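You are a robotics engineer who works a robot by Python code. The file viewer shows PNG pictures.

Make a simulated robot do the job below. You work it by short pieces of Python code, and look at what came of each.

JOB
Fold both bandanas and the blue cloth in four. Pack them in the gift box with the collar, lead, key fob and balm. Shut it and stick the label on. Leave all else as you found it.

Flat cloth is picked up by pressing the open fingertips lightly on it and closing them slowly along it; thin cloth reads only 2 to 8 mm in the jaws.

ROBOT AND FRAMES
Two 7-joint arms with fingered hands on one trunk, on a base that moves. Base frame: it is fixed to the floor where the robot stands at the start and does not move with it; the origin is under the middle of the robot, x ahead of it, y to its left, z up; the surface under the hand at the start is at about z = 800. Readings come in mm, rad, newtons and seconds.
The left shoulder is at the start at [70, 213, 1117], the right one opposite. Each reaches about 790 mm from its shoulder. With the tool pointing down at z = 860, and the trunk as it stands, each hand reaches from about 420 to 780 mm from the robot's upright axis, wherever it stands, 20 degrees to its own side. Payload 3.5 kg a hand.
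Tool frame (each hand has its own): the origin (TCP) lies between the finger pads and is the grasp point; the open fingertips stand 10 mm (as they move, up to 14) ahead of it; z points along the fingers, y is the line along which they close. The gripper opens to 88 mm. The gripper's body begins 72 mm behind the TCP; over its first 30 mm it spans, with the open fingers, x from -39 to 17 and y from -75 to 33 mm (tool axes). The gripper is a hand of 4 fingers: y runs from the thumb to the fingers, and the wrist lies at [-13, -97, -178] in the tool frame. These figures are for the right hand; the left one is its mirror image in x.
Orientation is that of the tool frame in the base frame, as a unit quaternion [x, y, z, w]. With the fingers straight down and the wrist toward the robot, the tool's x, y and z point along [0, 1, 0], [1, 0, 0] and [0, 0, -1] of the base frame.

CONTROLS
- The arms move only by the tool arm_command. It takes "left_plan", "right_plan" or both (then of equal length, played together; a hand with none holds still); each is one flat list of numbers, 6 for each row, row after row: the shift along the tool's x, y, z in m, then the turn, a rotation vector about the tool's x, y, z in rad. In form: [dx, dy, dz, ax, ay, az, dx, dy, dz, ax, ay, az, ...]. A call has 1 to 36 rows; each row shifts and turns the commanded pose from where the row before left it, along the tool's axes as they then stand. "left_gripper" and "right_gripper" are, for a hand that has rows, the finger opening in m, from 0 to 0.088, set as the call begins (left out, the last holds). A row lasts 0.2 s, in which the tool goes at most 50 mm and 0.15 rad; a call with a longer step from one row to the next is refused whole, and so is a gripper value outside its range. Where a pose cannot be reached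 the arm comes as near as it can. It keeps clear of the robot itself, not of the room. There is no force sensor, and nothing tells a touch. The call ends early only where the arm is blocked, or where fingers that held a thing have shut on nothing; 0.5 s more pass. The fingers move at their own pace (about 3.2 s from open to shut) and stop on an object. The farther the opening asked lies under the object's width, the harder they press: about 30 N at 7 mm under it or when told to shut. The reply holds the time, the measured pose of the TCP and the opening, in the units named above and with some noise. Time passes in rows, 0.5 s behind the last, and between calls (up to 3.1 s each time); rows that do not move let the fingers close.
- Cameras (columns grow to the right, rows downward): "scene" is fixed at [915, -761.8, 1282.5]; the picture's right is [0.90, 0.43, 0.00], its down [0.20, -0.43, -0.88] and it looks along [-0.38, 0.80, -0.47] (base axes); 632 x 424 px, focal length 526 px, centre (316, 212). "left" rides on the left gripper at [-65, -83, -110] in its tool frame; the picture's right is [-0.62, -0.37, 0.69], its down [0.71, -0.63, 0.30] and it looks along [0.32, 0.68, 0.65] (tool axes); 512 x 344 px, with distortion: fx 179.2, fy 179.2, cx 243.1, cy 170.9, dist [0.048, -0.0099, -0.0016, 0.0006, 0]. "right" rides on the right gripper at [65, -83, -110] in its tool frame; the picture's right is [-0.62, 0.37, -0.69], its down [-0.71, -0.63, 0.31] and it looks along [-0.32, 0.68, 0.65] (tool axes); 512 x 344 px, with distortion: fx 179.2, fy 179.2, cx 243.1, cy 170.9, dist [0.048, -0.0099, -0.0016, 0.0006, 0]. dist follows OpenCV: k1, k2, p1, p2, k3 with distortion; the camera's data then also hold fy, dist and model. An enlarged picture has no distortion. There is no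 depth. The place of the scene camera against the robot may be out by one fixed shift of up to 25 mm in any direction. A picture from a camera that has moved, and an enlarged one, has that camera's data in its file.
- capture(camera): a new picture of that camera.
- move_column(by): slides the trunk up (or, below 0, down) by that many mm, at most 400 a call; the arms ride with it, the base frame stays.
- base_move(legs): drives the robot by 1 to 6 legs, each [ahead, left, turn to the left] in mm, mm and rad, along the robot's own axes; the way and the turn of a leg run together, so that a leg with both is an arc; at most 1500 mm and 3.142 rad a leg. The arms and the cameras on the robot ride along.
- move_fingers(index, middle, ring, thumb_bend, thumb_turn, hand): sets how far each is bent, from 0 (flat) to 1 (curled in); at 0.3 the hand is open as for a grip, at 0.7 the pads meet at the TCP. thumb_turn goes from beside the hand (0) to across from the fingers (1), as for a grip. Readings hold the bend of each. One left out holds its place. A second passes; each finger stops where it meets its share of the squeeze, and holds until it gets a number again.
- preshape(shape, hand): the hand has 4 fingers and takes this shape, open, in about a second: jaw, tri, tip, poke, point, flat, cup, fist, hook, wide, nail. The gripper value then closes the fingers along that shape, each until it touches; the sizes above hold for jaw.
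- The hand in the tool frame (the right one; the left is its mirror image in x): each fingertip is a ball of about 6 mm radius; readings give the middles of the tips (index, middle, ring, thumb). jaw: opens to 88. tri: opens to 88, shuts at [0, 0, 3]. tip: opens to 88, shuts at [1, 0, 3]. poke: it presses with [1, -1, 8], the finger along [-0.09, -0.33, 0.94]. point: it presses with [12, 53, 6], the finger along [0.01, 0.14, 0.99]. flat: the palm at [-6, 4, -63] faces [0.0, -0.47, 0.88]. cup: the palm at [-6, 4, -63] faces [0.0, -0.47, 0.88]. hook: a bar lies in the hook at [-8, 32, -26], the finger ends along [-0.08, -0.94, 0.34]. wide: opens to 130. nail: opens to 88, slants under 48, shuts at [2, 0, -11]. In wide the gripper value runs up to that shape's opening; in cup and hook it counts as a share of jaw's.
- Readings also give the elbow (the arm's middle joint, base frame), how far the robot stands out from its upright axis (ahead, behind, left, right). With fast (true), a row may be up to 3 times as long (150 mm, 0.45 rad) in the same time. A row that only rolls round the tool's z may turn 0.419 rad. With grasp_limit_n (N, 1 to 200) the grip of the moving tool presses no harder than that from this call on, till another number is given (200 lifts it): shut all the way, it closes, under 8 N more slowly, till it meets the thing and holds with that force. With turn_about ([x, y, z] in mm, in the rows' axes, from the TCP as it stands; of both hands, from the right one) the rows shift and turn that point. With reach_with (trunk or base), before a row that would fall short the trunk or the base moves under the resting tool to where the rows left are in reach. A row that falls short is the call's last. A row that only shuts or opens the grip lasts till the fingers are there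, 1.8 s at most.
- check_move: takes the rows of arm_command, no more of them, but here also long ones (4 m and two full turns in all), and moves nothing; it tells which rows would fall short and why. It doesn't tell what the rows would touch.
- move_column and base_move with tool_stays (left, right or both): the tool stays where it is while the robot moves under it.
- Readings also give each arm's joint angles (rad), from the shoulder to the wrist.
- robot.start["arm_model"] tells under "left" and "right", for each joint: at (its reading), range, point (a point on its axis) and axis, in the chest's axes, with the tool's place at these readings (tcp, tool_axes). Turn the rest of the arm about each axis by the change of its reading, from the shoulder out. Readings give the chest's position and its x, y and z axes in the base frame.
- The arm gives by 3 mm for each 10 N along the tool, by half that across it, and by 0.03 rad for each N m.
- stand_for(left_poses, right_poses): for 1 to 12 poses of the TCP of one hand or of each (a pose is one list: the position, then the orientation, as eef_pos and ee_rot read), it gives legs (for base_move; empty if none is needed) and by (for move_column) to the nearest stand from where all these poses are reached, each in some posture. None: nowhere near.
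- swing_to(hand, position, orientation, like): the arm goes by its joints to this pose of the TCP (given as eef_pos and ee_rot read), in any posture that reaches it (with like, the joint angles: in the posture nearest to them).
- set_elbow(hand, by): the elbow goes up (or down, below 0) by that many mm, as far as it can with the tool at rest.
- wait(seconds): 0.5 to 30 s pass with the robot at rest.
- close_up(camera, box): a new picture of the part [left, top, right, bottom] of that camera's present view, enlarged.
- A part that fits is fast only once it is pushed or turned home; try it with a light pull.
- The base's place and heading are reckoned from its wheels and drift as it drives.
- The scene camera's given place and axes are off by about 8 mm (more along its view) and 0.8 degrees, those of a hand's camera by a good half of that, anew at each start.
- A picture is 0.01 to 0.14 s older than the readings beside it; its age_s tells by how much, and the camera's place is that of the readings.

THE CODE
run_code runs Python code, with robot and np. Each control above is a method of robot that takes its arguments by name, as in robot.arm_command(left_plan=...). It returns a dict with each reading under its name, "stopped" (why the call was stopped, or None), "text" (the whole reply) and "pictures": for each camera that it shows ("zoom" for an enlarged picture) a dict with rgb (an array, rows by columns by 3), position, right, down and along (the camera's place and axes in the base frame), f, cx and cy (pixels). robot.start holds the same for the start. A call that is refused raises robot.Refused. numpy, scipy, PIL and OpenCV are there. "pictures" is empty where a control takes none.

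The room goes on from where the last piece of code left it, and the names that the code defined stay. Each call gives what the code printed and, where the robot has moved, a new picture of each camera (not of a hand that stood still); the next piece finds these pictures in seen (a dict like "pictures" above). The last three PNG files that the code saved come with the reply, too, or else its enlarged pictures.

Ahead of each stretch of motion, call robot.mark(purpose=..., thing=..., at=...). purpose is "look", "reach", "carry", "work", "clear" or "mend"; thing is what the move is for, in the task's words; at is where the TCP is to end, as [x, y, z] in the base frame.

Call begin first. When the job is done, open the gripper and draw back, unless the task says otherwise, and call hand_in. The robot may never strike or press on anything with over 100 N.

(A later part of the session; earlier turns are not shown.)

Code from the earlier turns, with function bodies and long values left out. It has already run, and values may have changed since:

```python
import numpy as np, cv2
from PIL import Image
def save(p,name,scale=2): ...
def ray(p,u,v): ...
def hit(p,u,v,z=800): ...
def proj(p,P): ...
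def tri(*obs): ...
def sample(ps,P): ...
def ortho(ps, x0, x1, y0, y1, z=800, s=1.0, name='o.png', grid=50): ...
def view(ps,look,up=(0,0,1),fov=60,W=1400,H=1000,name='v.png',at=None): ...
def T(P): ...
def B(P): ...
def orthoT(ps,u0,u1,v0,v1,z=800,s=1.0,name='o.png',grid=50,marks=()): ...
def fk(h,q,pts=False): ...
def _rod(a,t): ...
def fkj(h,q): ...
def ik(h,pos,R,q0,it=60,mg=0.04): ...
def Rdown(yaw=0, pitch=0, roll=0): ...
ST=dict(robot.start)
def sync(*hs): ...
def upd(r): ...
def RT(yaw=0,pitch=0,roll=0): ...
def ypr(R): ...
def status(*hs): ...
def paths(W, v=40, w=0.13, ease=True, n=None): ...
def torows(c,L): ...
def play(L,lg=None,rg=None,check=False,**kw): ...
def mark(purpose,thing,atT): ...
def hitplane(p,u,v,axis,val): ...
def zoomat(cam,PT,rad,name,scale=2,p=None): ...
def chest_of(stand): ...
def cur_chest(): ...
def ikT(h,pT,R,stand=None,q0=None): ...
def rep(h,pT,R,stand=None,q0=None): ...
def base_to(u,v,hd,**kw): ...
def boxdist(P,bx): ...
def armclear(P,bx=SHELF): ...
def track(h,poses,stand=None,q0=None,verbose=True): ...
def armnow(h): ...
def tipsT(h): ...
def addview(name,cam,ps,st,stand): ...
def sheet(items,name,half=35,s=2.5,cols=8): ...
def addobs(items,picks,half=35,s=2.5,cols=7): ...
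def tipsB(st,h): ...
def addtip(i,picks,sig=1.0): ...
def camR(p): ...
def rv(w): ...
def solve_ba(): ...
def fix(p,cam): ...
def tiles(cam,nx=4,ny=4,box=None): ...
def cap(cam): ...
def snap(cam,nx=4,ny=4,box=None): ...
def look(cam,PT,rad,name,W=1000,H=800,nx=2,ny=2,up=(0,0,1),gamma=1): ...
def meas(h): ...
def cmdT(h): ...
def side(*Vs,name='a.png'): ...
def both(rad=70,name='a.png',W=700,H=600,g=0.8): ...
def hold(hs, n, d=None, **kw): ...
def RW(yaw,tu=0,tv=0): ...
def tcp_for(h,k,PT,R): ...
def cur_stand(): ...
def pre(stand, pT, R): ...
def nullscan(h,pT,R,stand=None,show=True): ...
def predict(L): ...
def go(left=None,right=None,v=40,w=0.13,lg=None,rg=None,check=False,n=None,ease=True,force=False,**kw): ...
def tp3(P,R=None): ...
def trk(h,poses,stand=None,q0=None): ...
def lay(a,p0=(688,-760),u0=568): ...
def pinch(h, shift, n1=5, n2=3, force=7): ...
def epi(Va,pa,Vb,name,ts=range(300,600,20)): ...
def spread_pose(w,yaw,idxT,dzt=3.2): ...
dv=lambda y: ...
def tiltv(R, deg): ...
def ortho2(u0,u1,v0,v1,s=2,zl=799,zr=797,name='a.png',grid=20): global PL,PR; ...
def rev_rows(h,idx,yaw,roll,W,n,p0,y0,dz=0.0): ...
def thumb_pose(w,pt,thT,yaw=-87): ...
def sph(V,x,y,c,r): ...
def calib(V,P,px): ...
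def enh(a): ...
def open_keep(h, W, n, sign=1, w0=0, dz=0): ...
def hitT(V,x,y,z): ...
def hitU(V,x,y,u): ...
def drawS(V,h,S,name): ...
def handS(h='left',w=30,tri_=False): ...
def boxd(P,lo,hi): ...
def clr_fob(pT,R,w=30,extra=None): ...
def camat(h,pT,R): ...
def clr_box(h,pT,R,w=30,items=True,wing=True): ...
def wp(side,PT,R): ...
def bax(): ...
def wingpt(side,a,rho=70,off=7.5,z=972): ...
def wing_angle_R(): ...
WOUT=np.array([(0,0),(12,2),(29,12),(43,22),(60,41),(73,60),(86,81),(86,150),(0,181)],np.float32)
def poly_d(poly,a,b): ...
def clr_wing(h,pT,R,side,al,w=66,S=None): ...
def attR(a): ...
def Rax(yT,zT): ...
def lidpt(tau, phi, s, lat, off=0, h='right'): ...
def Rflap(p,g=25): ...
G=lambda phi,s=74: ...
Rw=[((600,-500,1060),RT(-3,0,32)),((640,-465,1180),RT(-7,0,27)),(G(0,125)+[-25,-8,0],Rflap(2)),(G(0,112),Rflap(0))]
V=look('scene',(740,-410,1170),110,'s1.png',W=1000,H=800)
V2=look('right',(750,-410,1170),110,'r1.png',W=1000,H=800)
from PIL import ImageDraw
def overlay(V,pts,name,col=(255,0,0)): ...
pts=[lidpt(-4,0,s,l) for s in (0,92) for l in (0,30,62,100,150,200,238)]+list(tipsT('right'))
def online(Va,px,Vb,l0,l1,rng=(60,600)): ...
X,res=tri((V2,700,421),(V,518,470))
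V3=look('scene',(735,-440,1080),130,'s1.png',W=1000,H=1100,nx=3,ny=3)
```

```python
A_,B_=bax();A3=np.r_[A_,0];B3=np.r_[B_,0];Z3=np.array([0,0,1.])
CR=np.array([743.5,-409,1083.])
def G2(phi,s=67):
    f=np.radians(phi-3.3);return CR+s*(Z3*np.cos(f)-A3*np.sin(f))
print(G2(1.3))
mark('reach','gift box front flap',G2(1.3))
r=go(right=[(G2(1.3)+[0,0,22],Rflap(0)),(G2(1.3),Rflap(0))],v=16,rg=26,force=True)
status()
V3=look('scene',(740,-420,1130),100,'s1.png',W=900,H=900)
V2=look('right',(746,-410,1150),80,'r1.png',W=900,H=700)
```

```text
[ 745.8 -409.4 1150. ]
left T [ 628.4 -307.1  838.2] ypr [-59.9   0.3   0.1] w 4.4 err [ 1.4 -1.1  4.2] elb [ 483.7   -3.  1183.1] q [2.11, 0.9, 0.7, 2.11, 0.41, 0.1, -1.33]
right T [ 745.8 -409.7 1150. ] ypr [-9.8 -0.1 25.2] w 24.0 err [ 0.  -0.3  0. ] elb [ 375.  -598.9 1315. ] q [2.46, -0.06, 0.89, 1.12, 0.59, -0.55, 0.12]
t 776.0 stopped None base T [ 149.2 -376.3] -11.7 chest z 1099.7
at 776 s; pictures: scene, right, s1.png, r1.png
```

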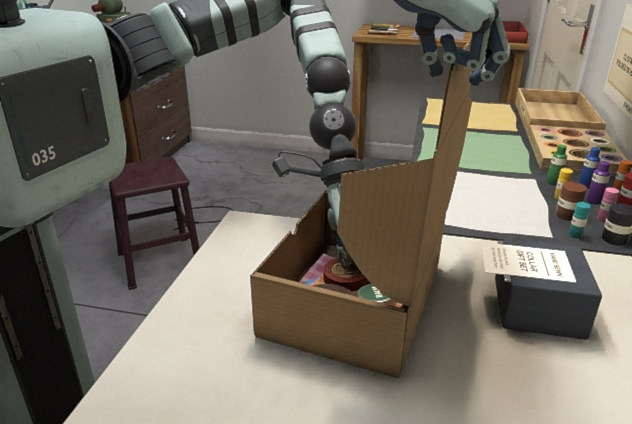

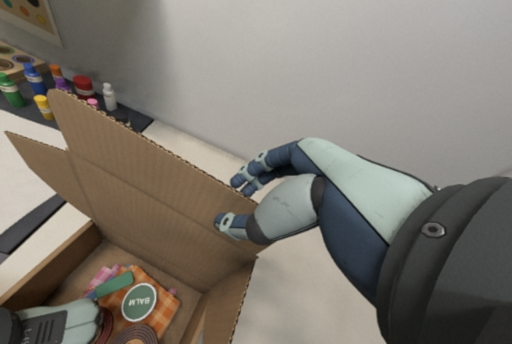

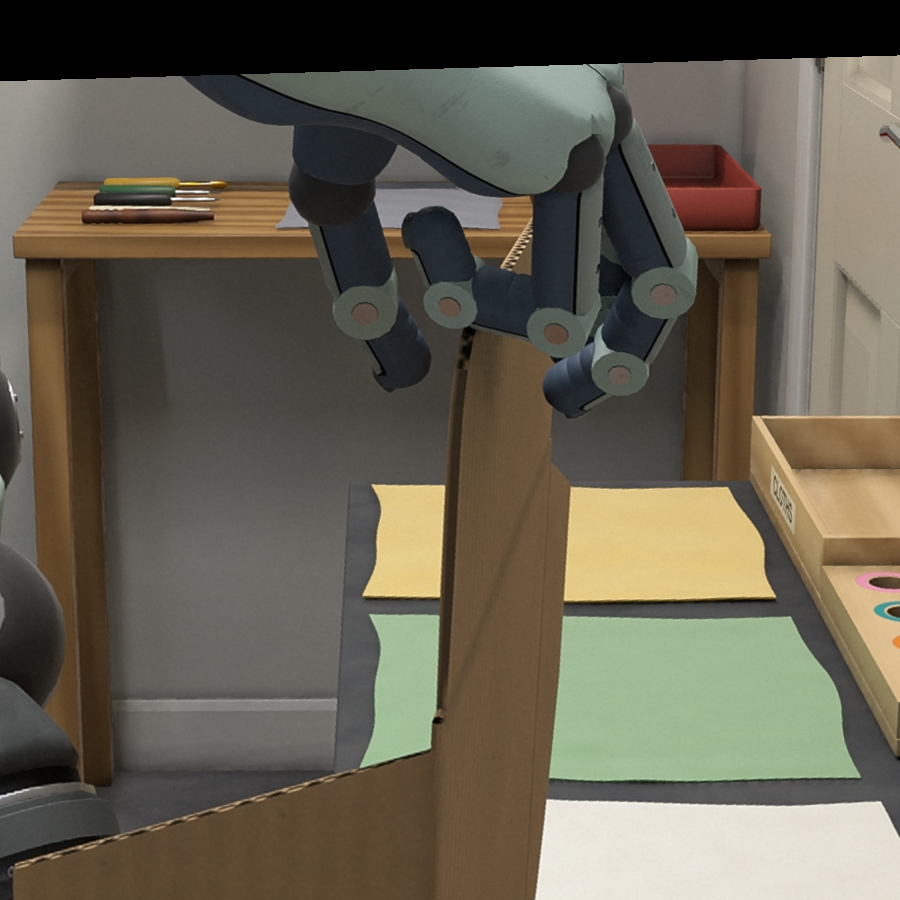

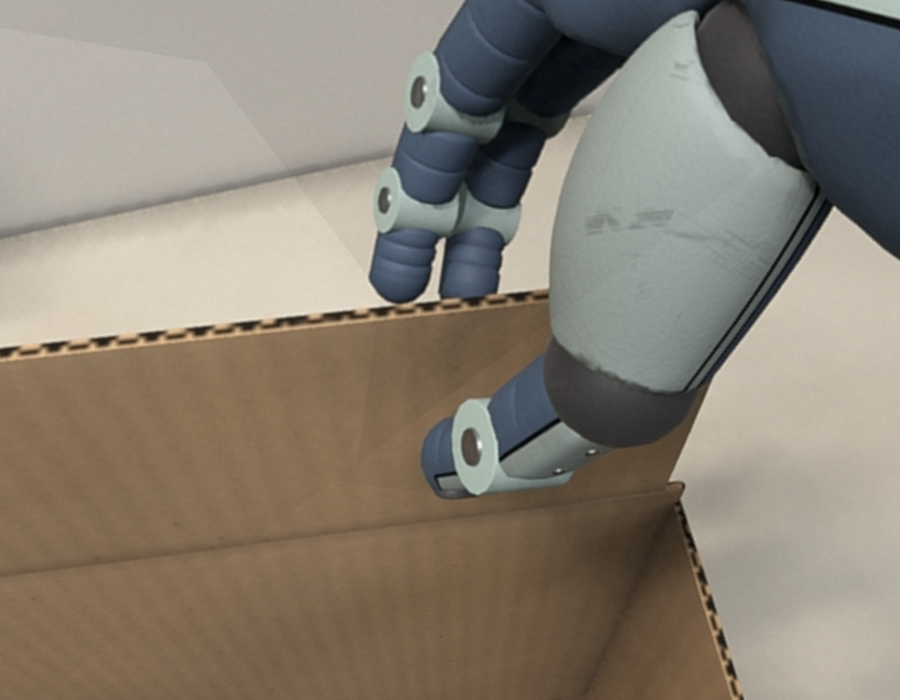

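```python
mark('work','gift box front flap',G2(85))
r=hold(['right'],4,rg=0,grasp_limit_n=15)
status()
r=go(right=[(G2(f),Rflap(p)) for f,p in [(10,7),(20,15),(32,24)]],v=14,w=0.12,force=True)
status()
V3=look('scene',(700,-420,1080),170,'s1.png',W=900,H=900)
```

```text
left T [ 628.6 -306.9  838.2] ypr [-59.9   0.3   0.1] w 4.0 err [ 1.6 -0.9  4.2] elb [ 483.5   -2.9 1184.1] q [2.11, 0.9, 0.7, 2.11, 0.41, 0.1, -1.33]
right T [ 746.3 -409.6 1149.9] ypr [-9.8 -0.1 25.2] w 0.0 err [ 0.4 -0.2 -0.1] elb [ 375.  -598.9 1315. ] q [2.46, -0.06, 0.89, 1.12, 0.59, -0.55, 0.12]
t 778.0 stopped None base T [ 149.2 -376.3] -11.7 chest z 1099.7
left T [ 627.8 -307.4  838.1] ypr [-59.9   0.3   0.1] w 6.4 err [ 0.8 -1.4  4.1] elb [ 483.6   -3.  1183. ] q [2.11, 0.9, 0.7, 2.11, 0.41, 0.1, -1.33]
right T [ 711.4 -404.6 1147.1] ypr [-9.8 24.5 25.4] w 0.0 err [-0.4 -1.   5.3] elb [ 335.4 -632.8 1345. ] q [2.6, 0.09, 0.95, 1.71, 0.56, 0.17, 0.22]
t 779.6 stopped None base T [ 149.2 -376.4] -11.8 chest z 1100.0
at 780 s; pictures: scene, right, s1.png
```

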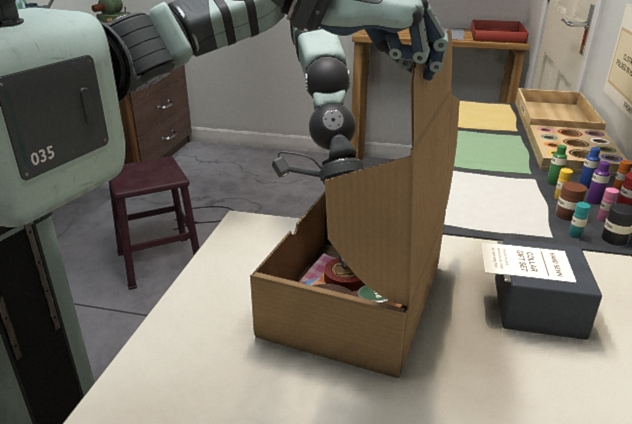

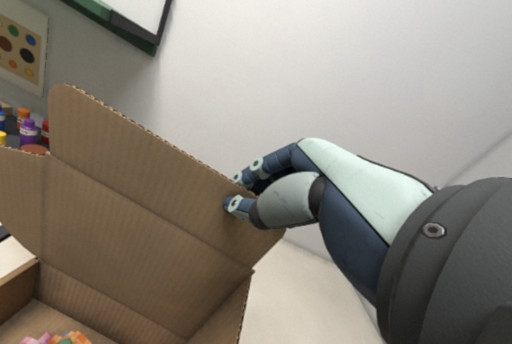

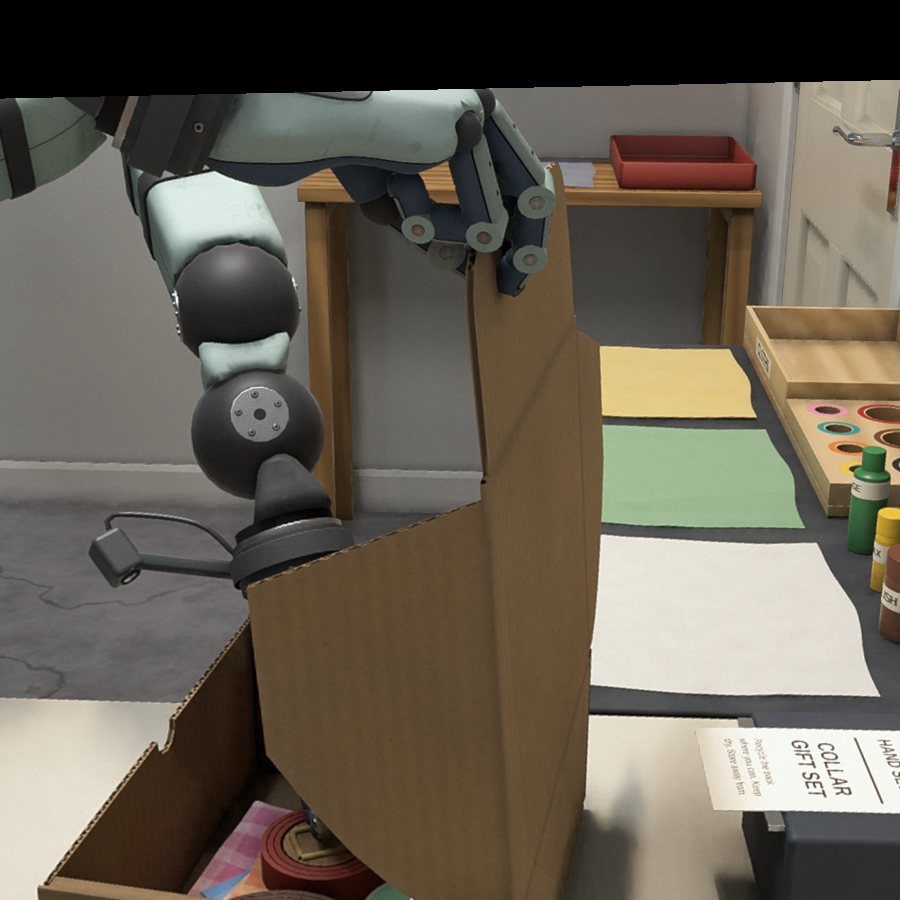

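```python
V3=look('scene',(715,-400,1110),95,'s1.png',W=1000,H=1100,nx=3,ny=3)
V2=look('right',(720,-400,1110),130,'r1.png',W=1100,H=900,nx=3,ny=3)
print(tipsT('right'))
print({k:v for k,v in ST.items() if 'right' in k})
```

```text
[[ 719.2 -396.7 1150.5]
 [ 717.5 -411.7 1143.5]
 [ 684.  -442.3 1181.6]
 [ 707.4 -402.4 1144.1]]
{'right_eef_pos': [786.2, -233.2, 1147.3], 'right_ee_rot': [0.621, 0.725, 0.298, -0.014], 'right_gripper_width': 0.0, 'right_shape': 'tri', 'right_bend': [0.67, 0.7, 1.0, 0.7, 1.0], 'right_fingertips': [[8.5, 7.2, 3.5], [-8.0, 5.1, 3.1], [-20.6, -4.4, -54.0], [1.0, -5.1, 1.5]], 'right_joint angles': [2.597, 0.087, 0.949, 1.71, 0.565, 0.168, 0.218], 'right_elbow': [469.1, -541.1, 1345.0], "right joints allow a turn about the tool's z of": [0.873, -2.443], 'stopped in row 7 (right hand)': 'the arm was blocked; the commanded pose is now the measured one', 'right hand out of reach, approached as far as the arm can': "row 7 (row 7: the arm would meet the robot's body; short by 5.0 mm and 0.087 rad)"}
at 780 s; pictures: s1.png, r1.png
```

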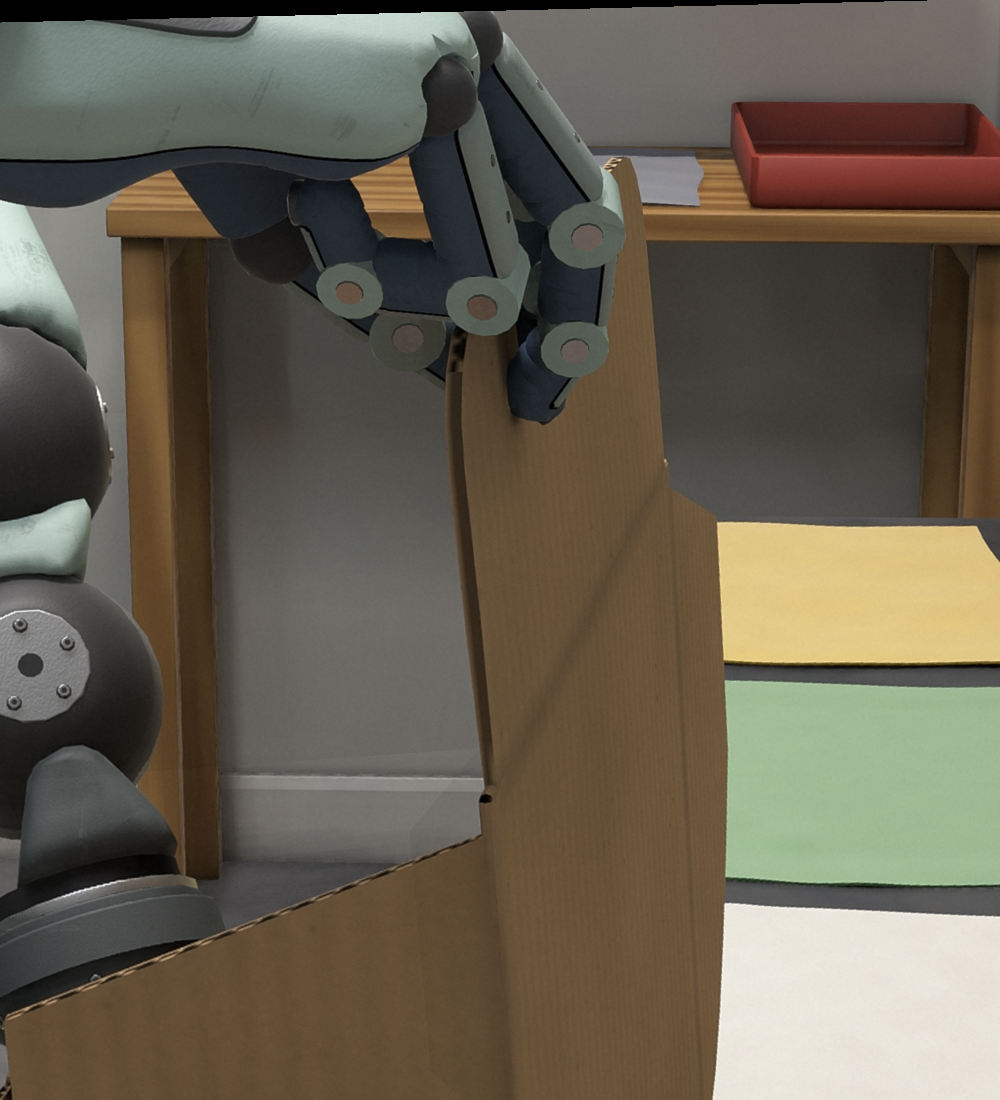

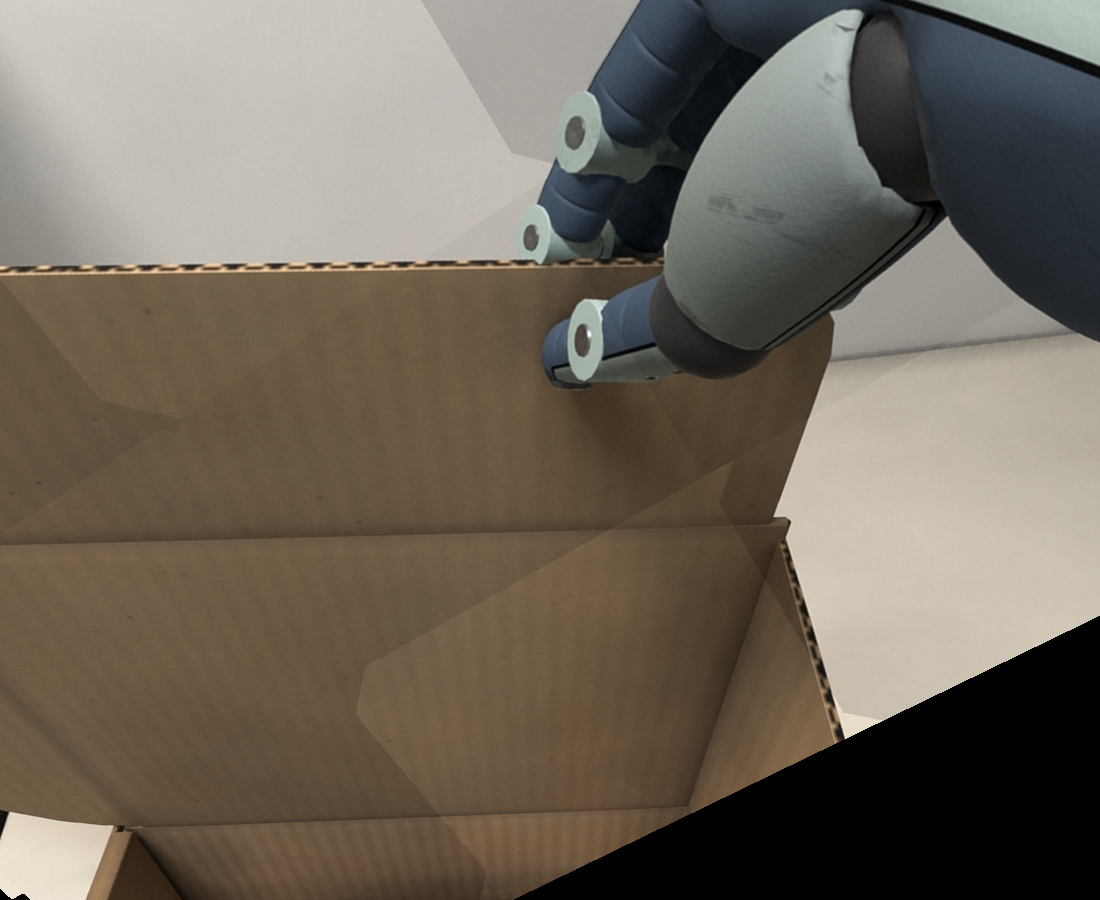

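```python
for g in (15,10):
    print(g)
    trk('right',[(G2(32),Rflap(42,g)),(G2(50),Rflap(50,g)),(G2(70),Rflap(56,g)),(G2(85),Rflap(60,g)),(G2(95),Rflap(60,g))])
print(25);trk('right',[(G2(32),Rflap(42,15)),(G2(50),Rflap(50,20)),(G2(70),Rflap(56,25)),(G2(85),Rflap(60,25)),(G2(95),Rflap(60,25))])
```

```text
15
   r [ 712. -404. 1142.] [-10.  42.  15.] OK q 2.65 -0.10 0.91 1.82 0.75 0.51 0.35 elb [ 330. -575. 1350.] j5 [ 464. -428. 1248.] {'shelf': 235, 'wing': 212, 'lid': 172} cam [ 575. -346. 1178.]
   r [ 695. -401. 1129.] [-9. 50. 15.] OK q 2.65 -0.18 0.91 1.93 0.90 0.73 0.55 elb [ 333. -551. 1345.] j5 [ 444. -411. 1210.] {'shelf': 239, 'wing': 213, 'lid': 191} cam [ 555. -343. 1144.]
   r [ 683. -399. 1110.] [-10.  56.  15.] OK q 2.60 -0.31 0.90 1.98 1.15 0.88 0.84 elb [ 346. -518. 1327.] j5 [ 432. -391. 1164.] {'shelf': 239, 'wing': 221, 'lid': 212} cam [ 542. -340. 1110.]
   r [ 678. -398. 1093.] [-10.  60.  15.] NO 2/2 q 2.47 -0.36 0.92 1.97 1.43 1.00 1.04 elb [ 373. -508. 1299.] j5 [ 432. -378. 1127.] {'shelf': 239, 'wing': 228, 'lid': 226} cam [ 538. -340. 1082.]
   r [ 677. -398. 1081.] [-10.  60.  15.] NO 7/7 q 2.44 -0.36 0.91 1.96 1.43 1.02 1.03 elb [ 379. -509. 1293.] j5 [ 435. -380. 1120.] {'shelf': 239, 'wing': 228, 'lid': 228} cam [ 537. -340. 1071.]
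10
   r [ 712. -404. 1142.] [-10.  42.  10.] OK q 2.67 -0.17 0.91 1.77 0.83 0.44 0.38 elb [ 327. -553. 1349.] j5 [ 461. -406. 1247.] {'shelf': 235, 'wing': 214, 'lid': 173} cam [ 579. -336. 1175.]
   r [ 695. -401. 1129.] [-10.  50.  10.] OK q 2.68 -0.26 0.91 1.89 0.98 0.64 0.60 elb [ 327. -526. 1343.] j5 [ 441. -390. 1207.] {'shelf': 239, 'wing': 214, 'lid': 191} cam [ 560. -333. 1142.]
   r [ 683. -399. 1110.] [-10.  56.  10.] OK q 2.61 -0.36 0.93 1.94 1.24 0.79 0.85 elb [ 344. -501. 1322.] j5 [ 429. -373. 1161.] {'shelf': 239, 'wing': 222, 'lid': 213} cam [ 547. -331. 1108.]
   r [ 678. -398. 1093.] [-9. 60. 10.] NO 10/10 q 2.48 -0.36 0.95 1.93 1.43 0.91 0.94 elb [ 371. -507. 1301.] j5 [ 433. -369. 1136.] {'shelf': 239, 'wing': 228, 'lid': 227} cam [ 542. -330. 1081.]
   r [ 677. -398. 1081.] [-9. 60. 10.] NO 15/15 q 2.45 -0.36 0.94 1.93 1.43 0.94 0.94 elb [ 377. -508. 1295.] j5 [ 436. -371. 1129.] {'shelf': 239, 'wing': 225, 'lid': 225} cam [ 542. -330. 1069.]
25
   r [ 712. -404. 1142.] [-10.  42.  15.] OK q 2.65 -0.10 0.91 1.82 0.75 0.51 0.35 elb [ 330. -575. 1350.] j5 [ 464. -428. 1248.] {'shelf': 235, 'wing': 212, 'lid': 172} cam [ 575. -346. 1178.]
   r [ 695. -401. 1129.] [-9. 50. 20.] OK q 2.63 -0.11 0.88 1.97 0.77 0.81 0.48 elb [ 336. -573. 1345.] j5 [ 449. -434. 1211.] {'shelf': 239, 'wing': 212, 'lid': 191} cam [ 552. -353. 1146.]
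   r [ 683. -399. 1110.] [-10.  56.  25.] OK q 2.56 -0.14 0.85 2.05 0.82 1.08 0.59 elb [ 354. -568. 1332.] j5 [ 445. -439. 1173.] {'shelf': 239, 'wing': 218, 'lid': 210} cam [ 535. -362. 1112.]
   r [ 678. -398. 1093.] [-10.  60.  25.] OK q 2.39 -0.15 0.93 2.04 1.14 1.25 0.74 elb [ 388. -572. 1300.] j5 [ 445. -425. 1142.] {'shelf': 239, 'wing': 222, 'lid': 221} cam [ 531. -361. 1084.]
   r [ 677. -398. 1081.] [-10.  60.  25.] OK q 2.31 -0.14 0.96 2.03 1.24 1.30 0.78 elb [ 402. -578. 1284.] j5 [ 447. -422. 1130.] {'shelf': 239, 'wing': 226, 'lid': 226} cam [ 530. -361. 1073.]
at 780 s; pictures: none, as the robot has not moved
```

```python
r=go(right=[(G2(32),Rflap(42,16))],w=0.1,rg=0,force=True,grasp_limit_n=30)
status();print(ST['right_fingertips'])
V3=look('scene',(715,-400,1110),95,'s1.png',W=1000,H=1100,nx=3,ny=3)
```

```text
left T [ 628.3 -307.5  838.1] ypr [-59.9   0.3   0.1] w 4.0 err [ 1.3 -1.5  4.1] elb [ 483.6   -3.  1183. ] q [2.11, 0.9, 0.7, 2.11, 0.41, 0.1, -1.33]
right T [ 710.8 -404.7 1144.1] ypr [-9.7 41.6 16.5] w 0.0 err [-0.9 -1.   2.3] elb [ 329.6 -582.1 1351. ] q [2.66, -0.08, 0.92, 1.83, 0.73, 0.51, 0.34]
t 781.2 stopped None base T [ 149.2 -376.4] -11.8 chest z 1099.9
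[[8.6, 6.8, 3.7], [-7.0, 4.8, 3.0], [-20.6, -4.4, -54.0], [2.7, -2.7, 0.7]]
at 781 s; pictures: scene, right, s1.png
```

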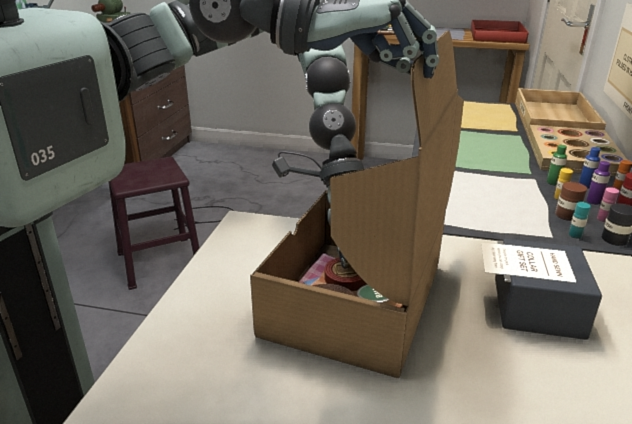

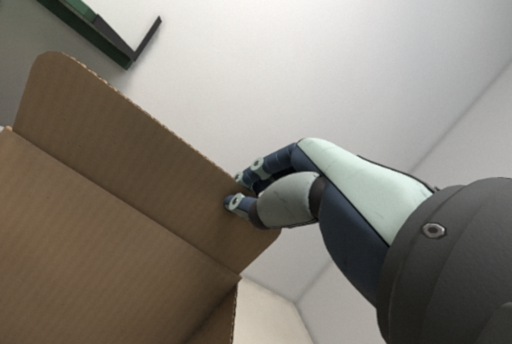

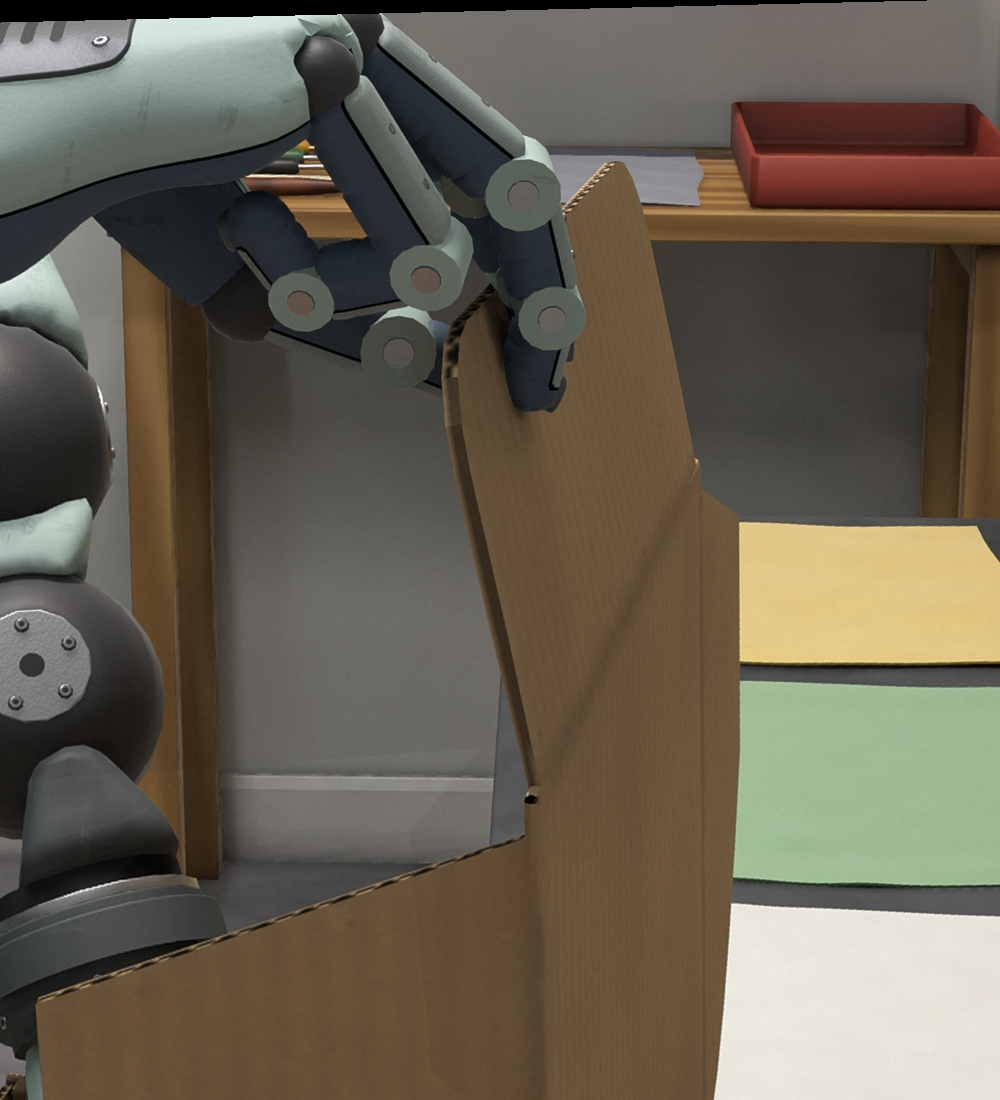

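```python
CR=np.array([741.,-408.6,1083.5])
def G2(phi,s=61.5):
    f=np.radians(phi-2.6);return CR+s*(Z3*np.cos(f)-A3*np.sin(f))
print([G2(f) for f in (35,45,58,75,90)])
r=go(right=[(G2(35),Rflap(44,17)),(G2(46),Rflap(48,19)),(G2(58),Rflap(52,22))],v=8,w=0.1,force=True)
status();print(ST['right_fingertips'])
V3=look('scene',(700,-400,1090),110,'s1.png',W=1000,H=1100,nx=3,ny=3)
```

```text
[array([ 708.5, -403.2, 1135.4]), array([ 700.1, -401.8, 1128.9]), array([ 691.1, -400.2, 1118.4]), array([ 683.2, -398.9, 1102.1]), array([ 680.4, -398.5, 1086.3])]
left T [ 627.8 -307.4  838.3] ypr [-59.9   0.3   0.1] w 4.4 err [ 0.8 -1.4  4.3] elb [ 484.7   -3.  1183.1] q [2.11, 0.9, 0.7, 2.11, 0.41, 0.09, -1.33]
right T [ 690.1 -401.2 1123.8] ypr [-10.1  52.7  22.9] w 0.0 err [-1.  -0.9  5.4] elb [ 342.9 -572.9 1341.1] q [2.61, -0.12, 0.87, 2.01, 0.79, 0.92, 0.53]
t 782.8 stopped None base T [ 149.2 -376.3] -11.7 chest z 1099.9
[[7.8, 5.5, 4.2], [-8.0, 6.0, 3.0], [-20.6, -4.4, -54.0], [-0.2, -2.8, 2.1]]
at 783 s; pictures: scene, right, s1.png
```

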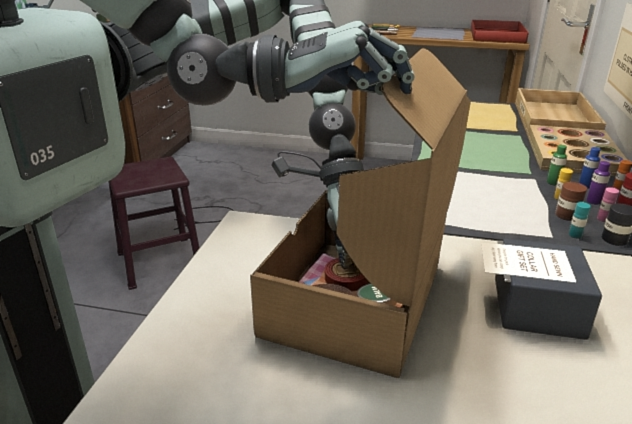

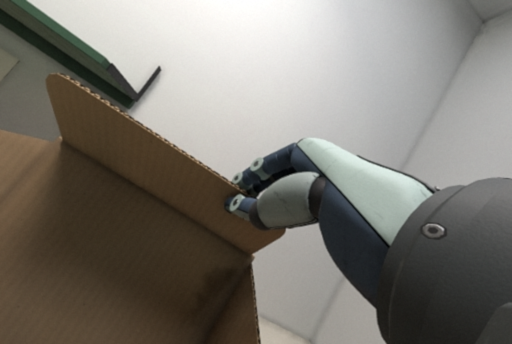

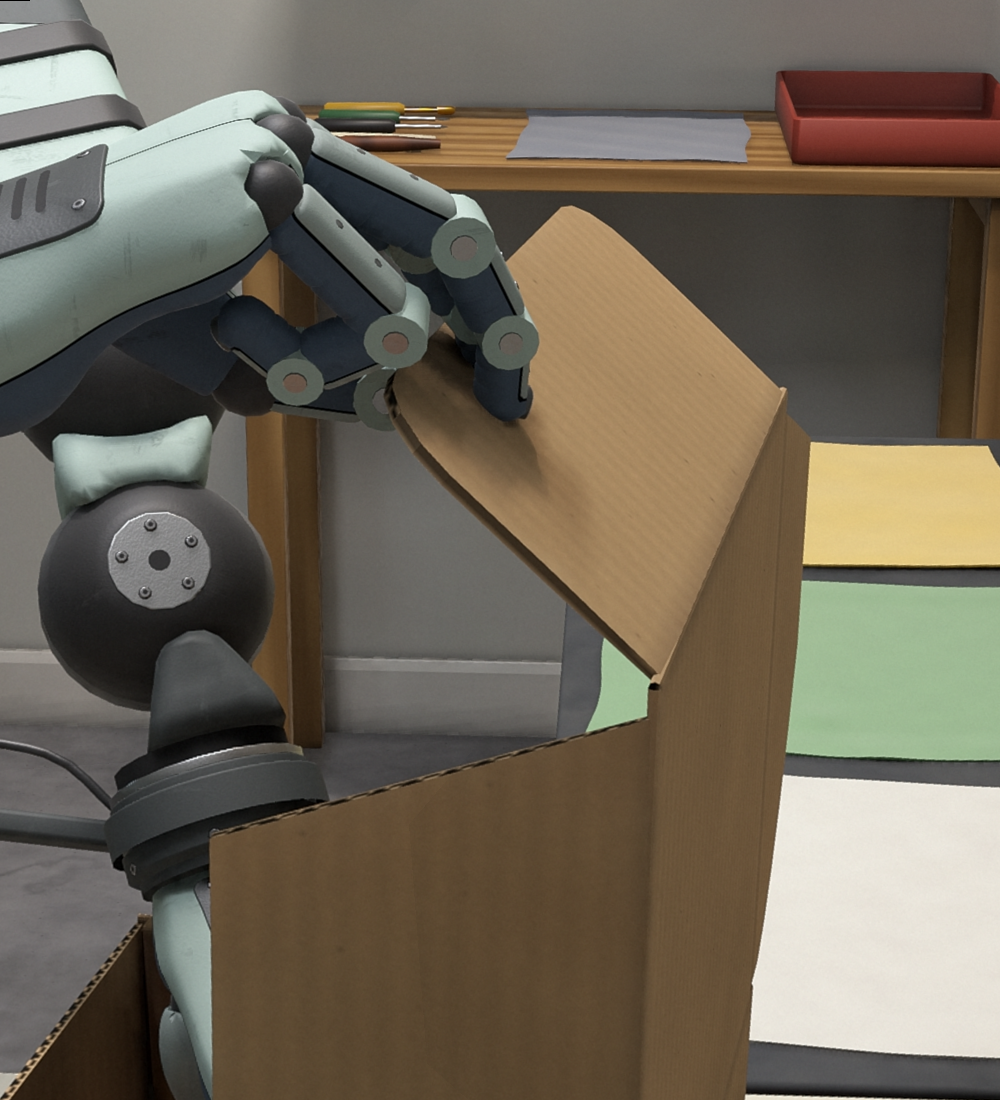

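```python
r=upd(robot.wait(seconds=0.5));status();print(ST['right_fingertips'])
V=look('scene',(640,-380,1000),300,'s1.png',W=1100,H=1000,nx=3,ny=3)
V2=look('right',(720,-400,1060),170,'r1.png',W=1100,H=900,nx=3,ny=3,gamma=0.7)
```

```text
left T [ 627.8 -307.2  838.3] ypr [-59.9   0.3   0.1] w 3.6 err [ 0.8 -1.2  4.3] elb [ 483.5   -2.9 1183. ] q [2.11, 0.9, 0.7, 2.11, 0.41, 0.09, -1.33]
right T [ 690.1 -401.2 1123.6] ypr [-10.2  52.6  22.9] w 0.0 err [-1.  -0.9  5.2] elb [ 342.9 -572.9 1341.1] q [2.61, -0.12, 0.87, 2.01, 0.79, 0.92, 0.53]
t 784.0 stopped None base T [ 149.2 -376.3] -11.7 chest z 1100.0
[[7.4, 5.9, 2.9], [-8.0, 6.0, 3.0], [-20.6, -4.4, -54.0], [-0.2, -2.8, 2.1]]
at 784 s; pictures: scene, s1.png, r1.png
```

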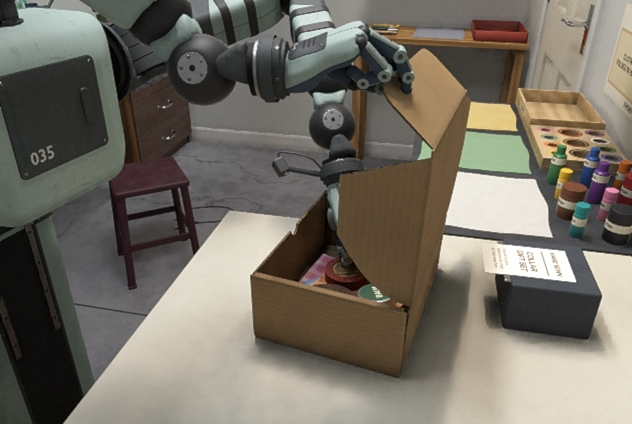

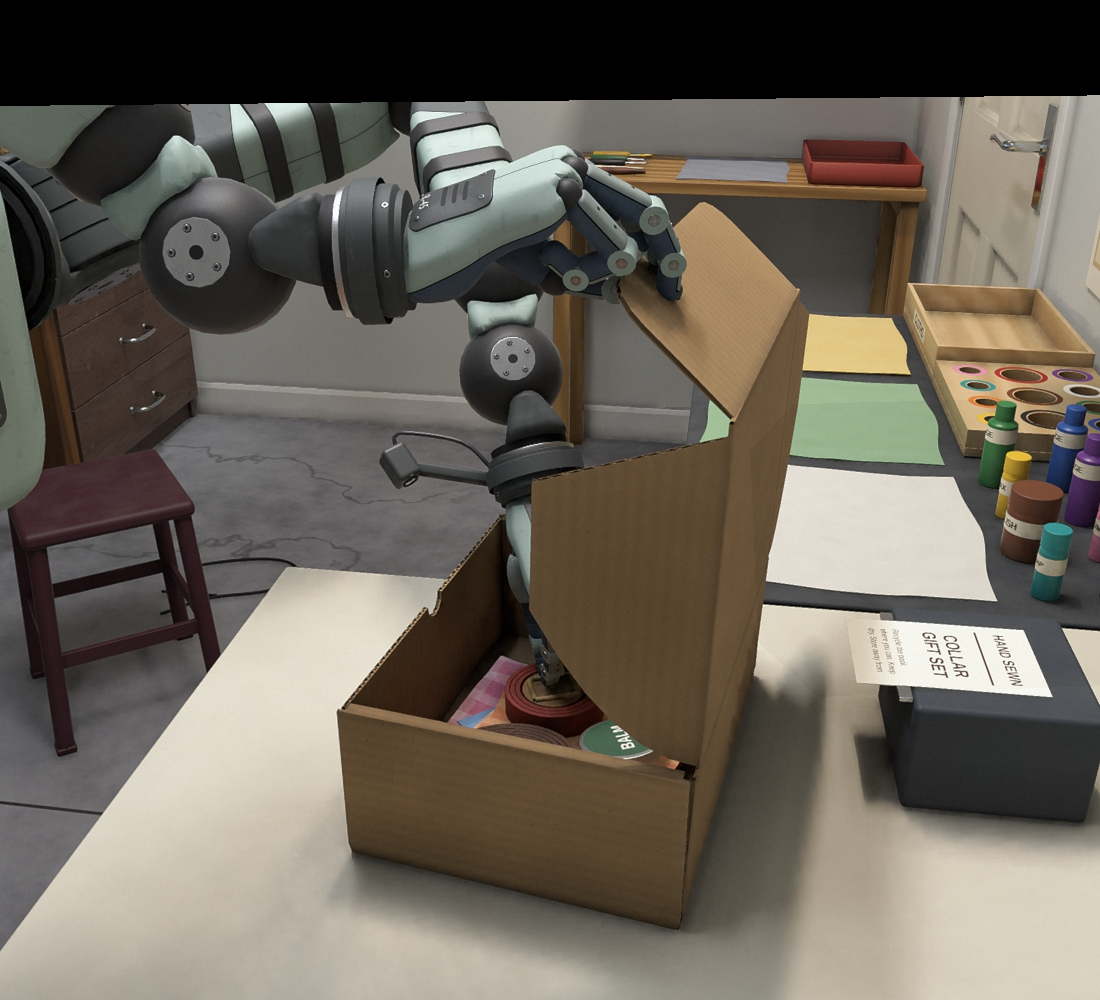

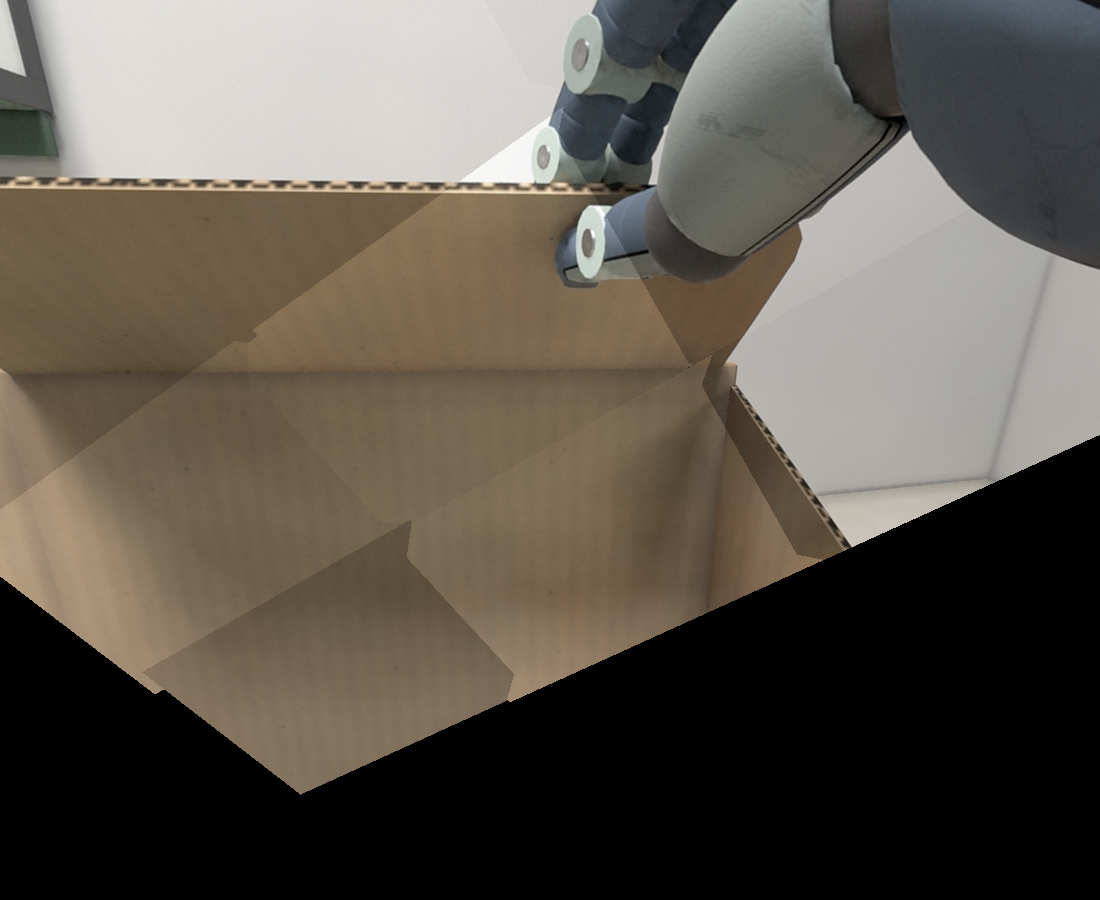

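```python
r=go(right=[(G2(75,62.5),Rflap(56,25)),(G2(95,62.5),Rflap(60,25))],v=9,w=0.1,force=True)
status();print(ST['right_fingertips'])
V3=look('scene',(700,-400,1070),110,'s1.png',W=1000,H=1100,nx=3,ny=3)
```

```text
left T [ 627.5 -306.9  838.1] ypr [-59.9   0.3   0.1] w 4.8 err [ 0.5 -0.9  4.1] elb [ 484.7   -3.  1183.1] q [2.11, 0.9, 0.7, 2.11, 0.41, 0.1, -1.33]
right T [ 680.  -398.9 1089.7] ypr [-9.7 61.8 25.3] w 0.0 err [ 0.5 -0.6  8.8] elb [ 400.5 -572.7 1286.9] q [2.34, -0.16, 0.94, 2.02, 1.25, 1.3, 0.81]
t 785.8 stopped None base T [ 149.2 -376.3] -11.7 chest z 1100.2
[[7.5, 3.8, 1.8], [-7.0, 8.0, 2.8], [-20.6, -4.4, -54.0], [-0.6, -5.3, 2.1]]
at 786 s; pictures: scene, right, s1.png
```

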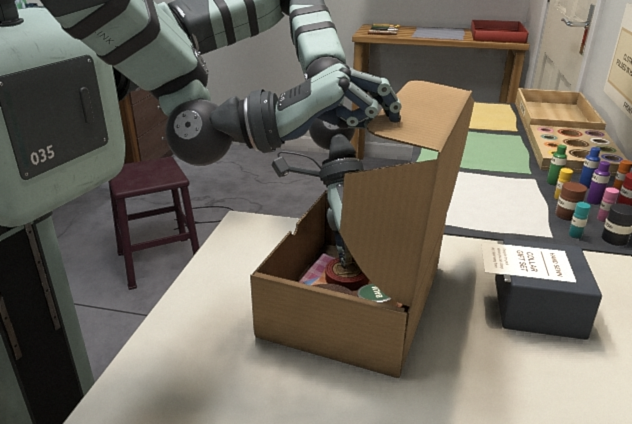

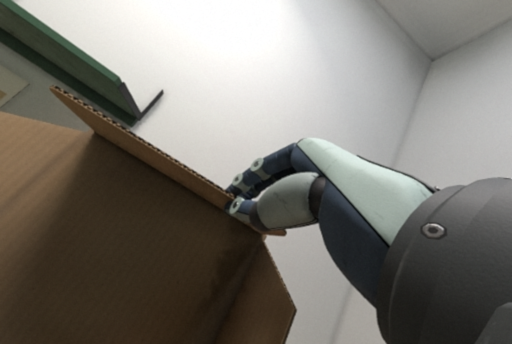

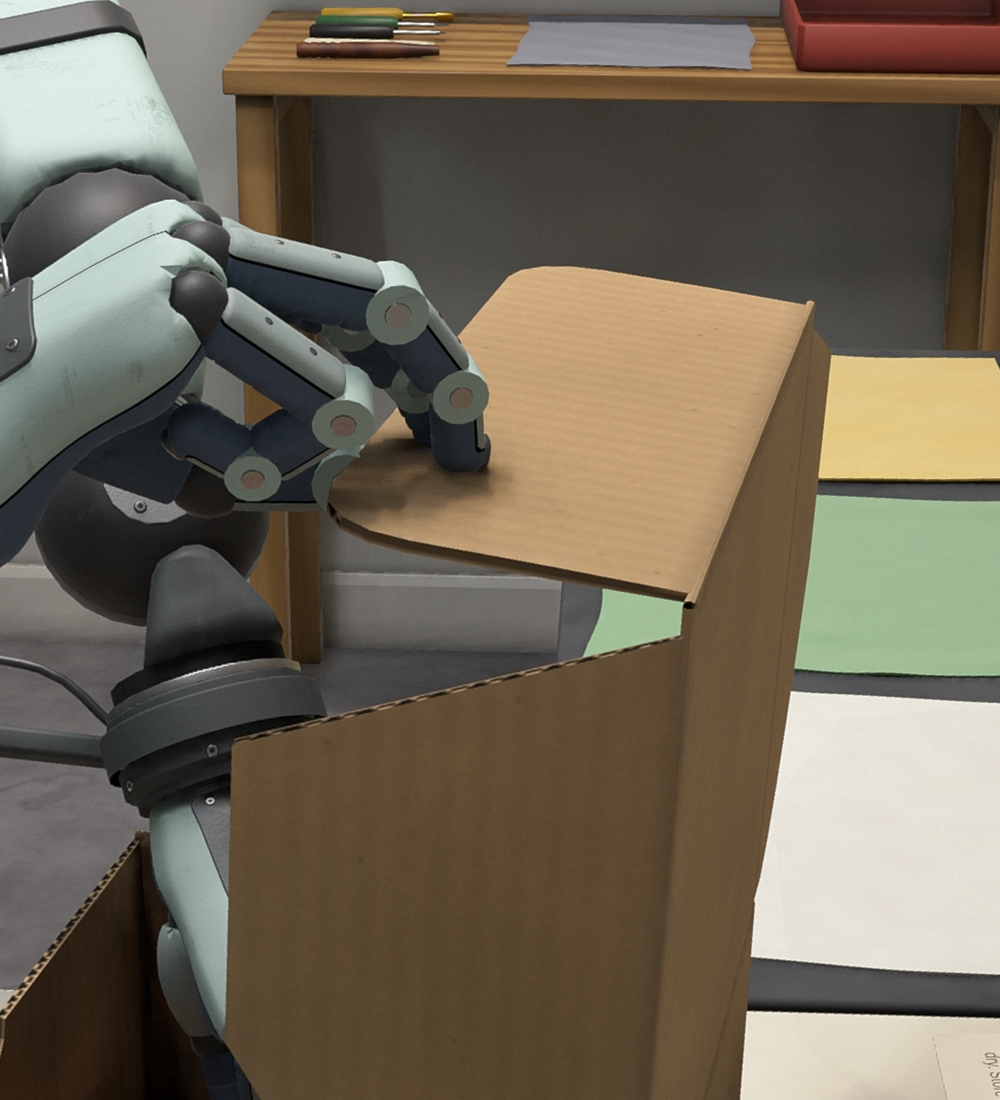

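```python
fd=lambda phi:(Z3*np.cos(np.radians(phi-2.6))-A3*np.sin(np.radians(phi-2.6)))
Rb=RT(-9.5,0,35)
Wr=[(G2(72,63),Rflap(54,25)),(G2(55,70),Rflap(46,25)),(G2(52,108),Rflap(38,26)),((605,-445,1125),RT(-9.5,20,30)),((578,-475,1040),RT(-9.5,5,35)),((586,-468,945),Rb)]
trk('right',Wr)
print(WOUT)
```

```text
r [ 683. -399. 1106.] [-9. 54. 25.] OK q 2.59 -0.17 0.81 2.05 0.76 1.03 0.61 elb [ 346. -559. 1336.] j5 [ 444. -440. 1175.] {'shelf': 240, 'wing': 222, 'lid': 220} cam [ 535. -362. 1113.]
   r [ 686. -399. 1126.] [-10.  46.  25.] OK q 2.69 -0.08 0.80 2.02 0.55 0.77 0.45 elb [ 321. -580. 1356.] j5 [ 446. -457. 1218.] {'shelf': 240, 'wing': 222, 'lid': 213} cam [ 541. -363. 1155.]
   r [ 660. -395. 1154.] [-9. 38. 26.] OK q 2.80 0.03 0.88 2.03 0.55 0.51 0.44 elb [ 286. -602. 1373.] j5 [ 422. -463. 1263.] {'shelf': 240, 'wing': 227, 'lid': 216} cam [ 520. -361. 1203.]
   r [ 605 -445 1125] [-10.  20.  30.] OK q 2.84 0.32 0.84 2.20 0.45 0.25 0.38 elb [ 255. -685. 1369.] j5 [ 397. -539. 1277.] {'shelf': 221, 'wing': 262, 'lid': 238} cam [ 485. -424. 1217.]
   r [ 578 -475 1040] [-9.  5. 35.] OK q 2.68 0.48 0.73 2.30 0.34 0.22 0.30 elb [ 281. -738. 1334.] j5 [ 412. -595. 1223.] {'shelf': 193, 'wing': 273, 'lid': 269} cam [ 484. -469. 1160.]
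   r [ 586 -468  945] [-10.  -0.  35.] OK q 2.39 0.40 0.67 2.26 0.24 0.39 0.20 elb [ 350. -732. 1291.] j5 [ 448. -595. 1144.] {'shelf': 182, 'wing': 253, 'lid': 262} cam [ 503. -464. 1072.]
[[  0.   0.]
 [ 12.   2.]
 [ 29.  12.]
 [ 43.  22.]
 [ 60.  41.]
 [ 73.  60.]
 [ 86.  81.]
 [ 86. 150.]
 [  0. 181.]]
at 786 s; pictures: none, as the robot has not moved
```

```python
mark('clear','gift box front flap',Wr[2][0])
L=paths({'right':Wr},v=[10,12,24,40,42,42],w=0.13)
print(len(L['right']))
k=int(np.argmin([np.linalg.norm(T(p)-Wr[2][0]) for p,_ in L['right']]))
r=play(L,rg=66)
status()
V=look('scene',(640,-400,980),230,'s1.png',W=1000,H=1000,nx=3,ny=3)
ps=snap('right',3,3,(0,60,330,344))
orthoT(ps,500,760,-520,-380,898,4,'r1.png',20)
```

```text
14
left T [ 628.8 -307.6  838.1] ypr [-59.9   0.3   0.1] w 5.6 err [ 1.8 -1.6  4.1] elb [ 483.7   -3.  1183.1] q [2.11, 0.9, 0.7, 2.11, 0.41, 0.1, -1.33]
right T [ 587.3 -468.8  944.5] ypr [-9.5  0.1 34.7] w 68.4 err [ 1.3 -0.8 -0.5] elb [ 357.2 -761.  1262.1] q [2.29, 0.5, 0.85, 2.25, 0.42, 0.41, 0.17]
t 789.9 stopped None base T [ 149.2 -376.3] -11.7 chest z 1100.0
at 790 s; pictures: scene, right, s1.png, r1.png
```

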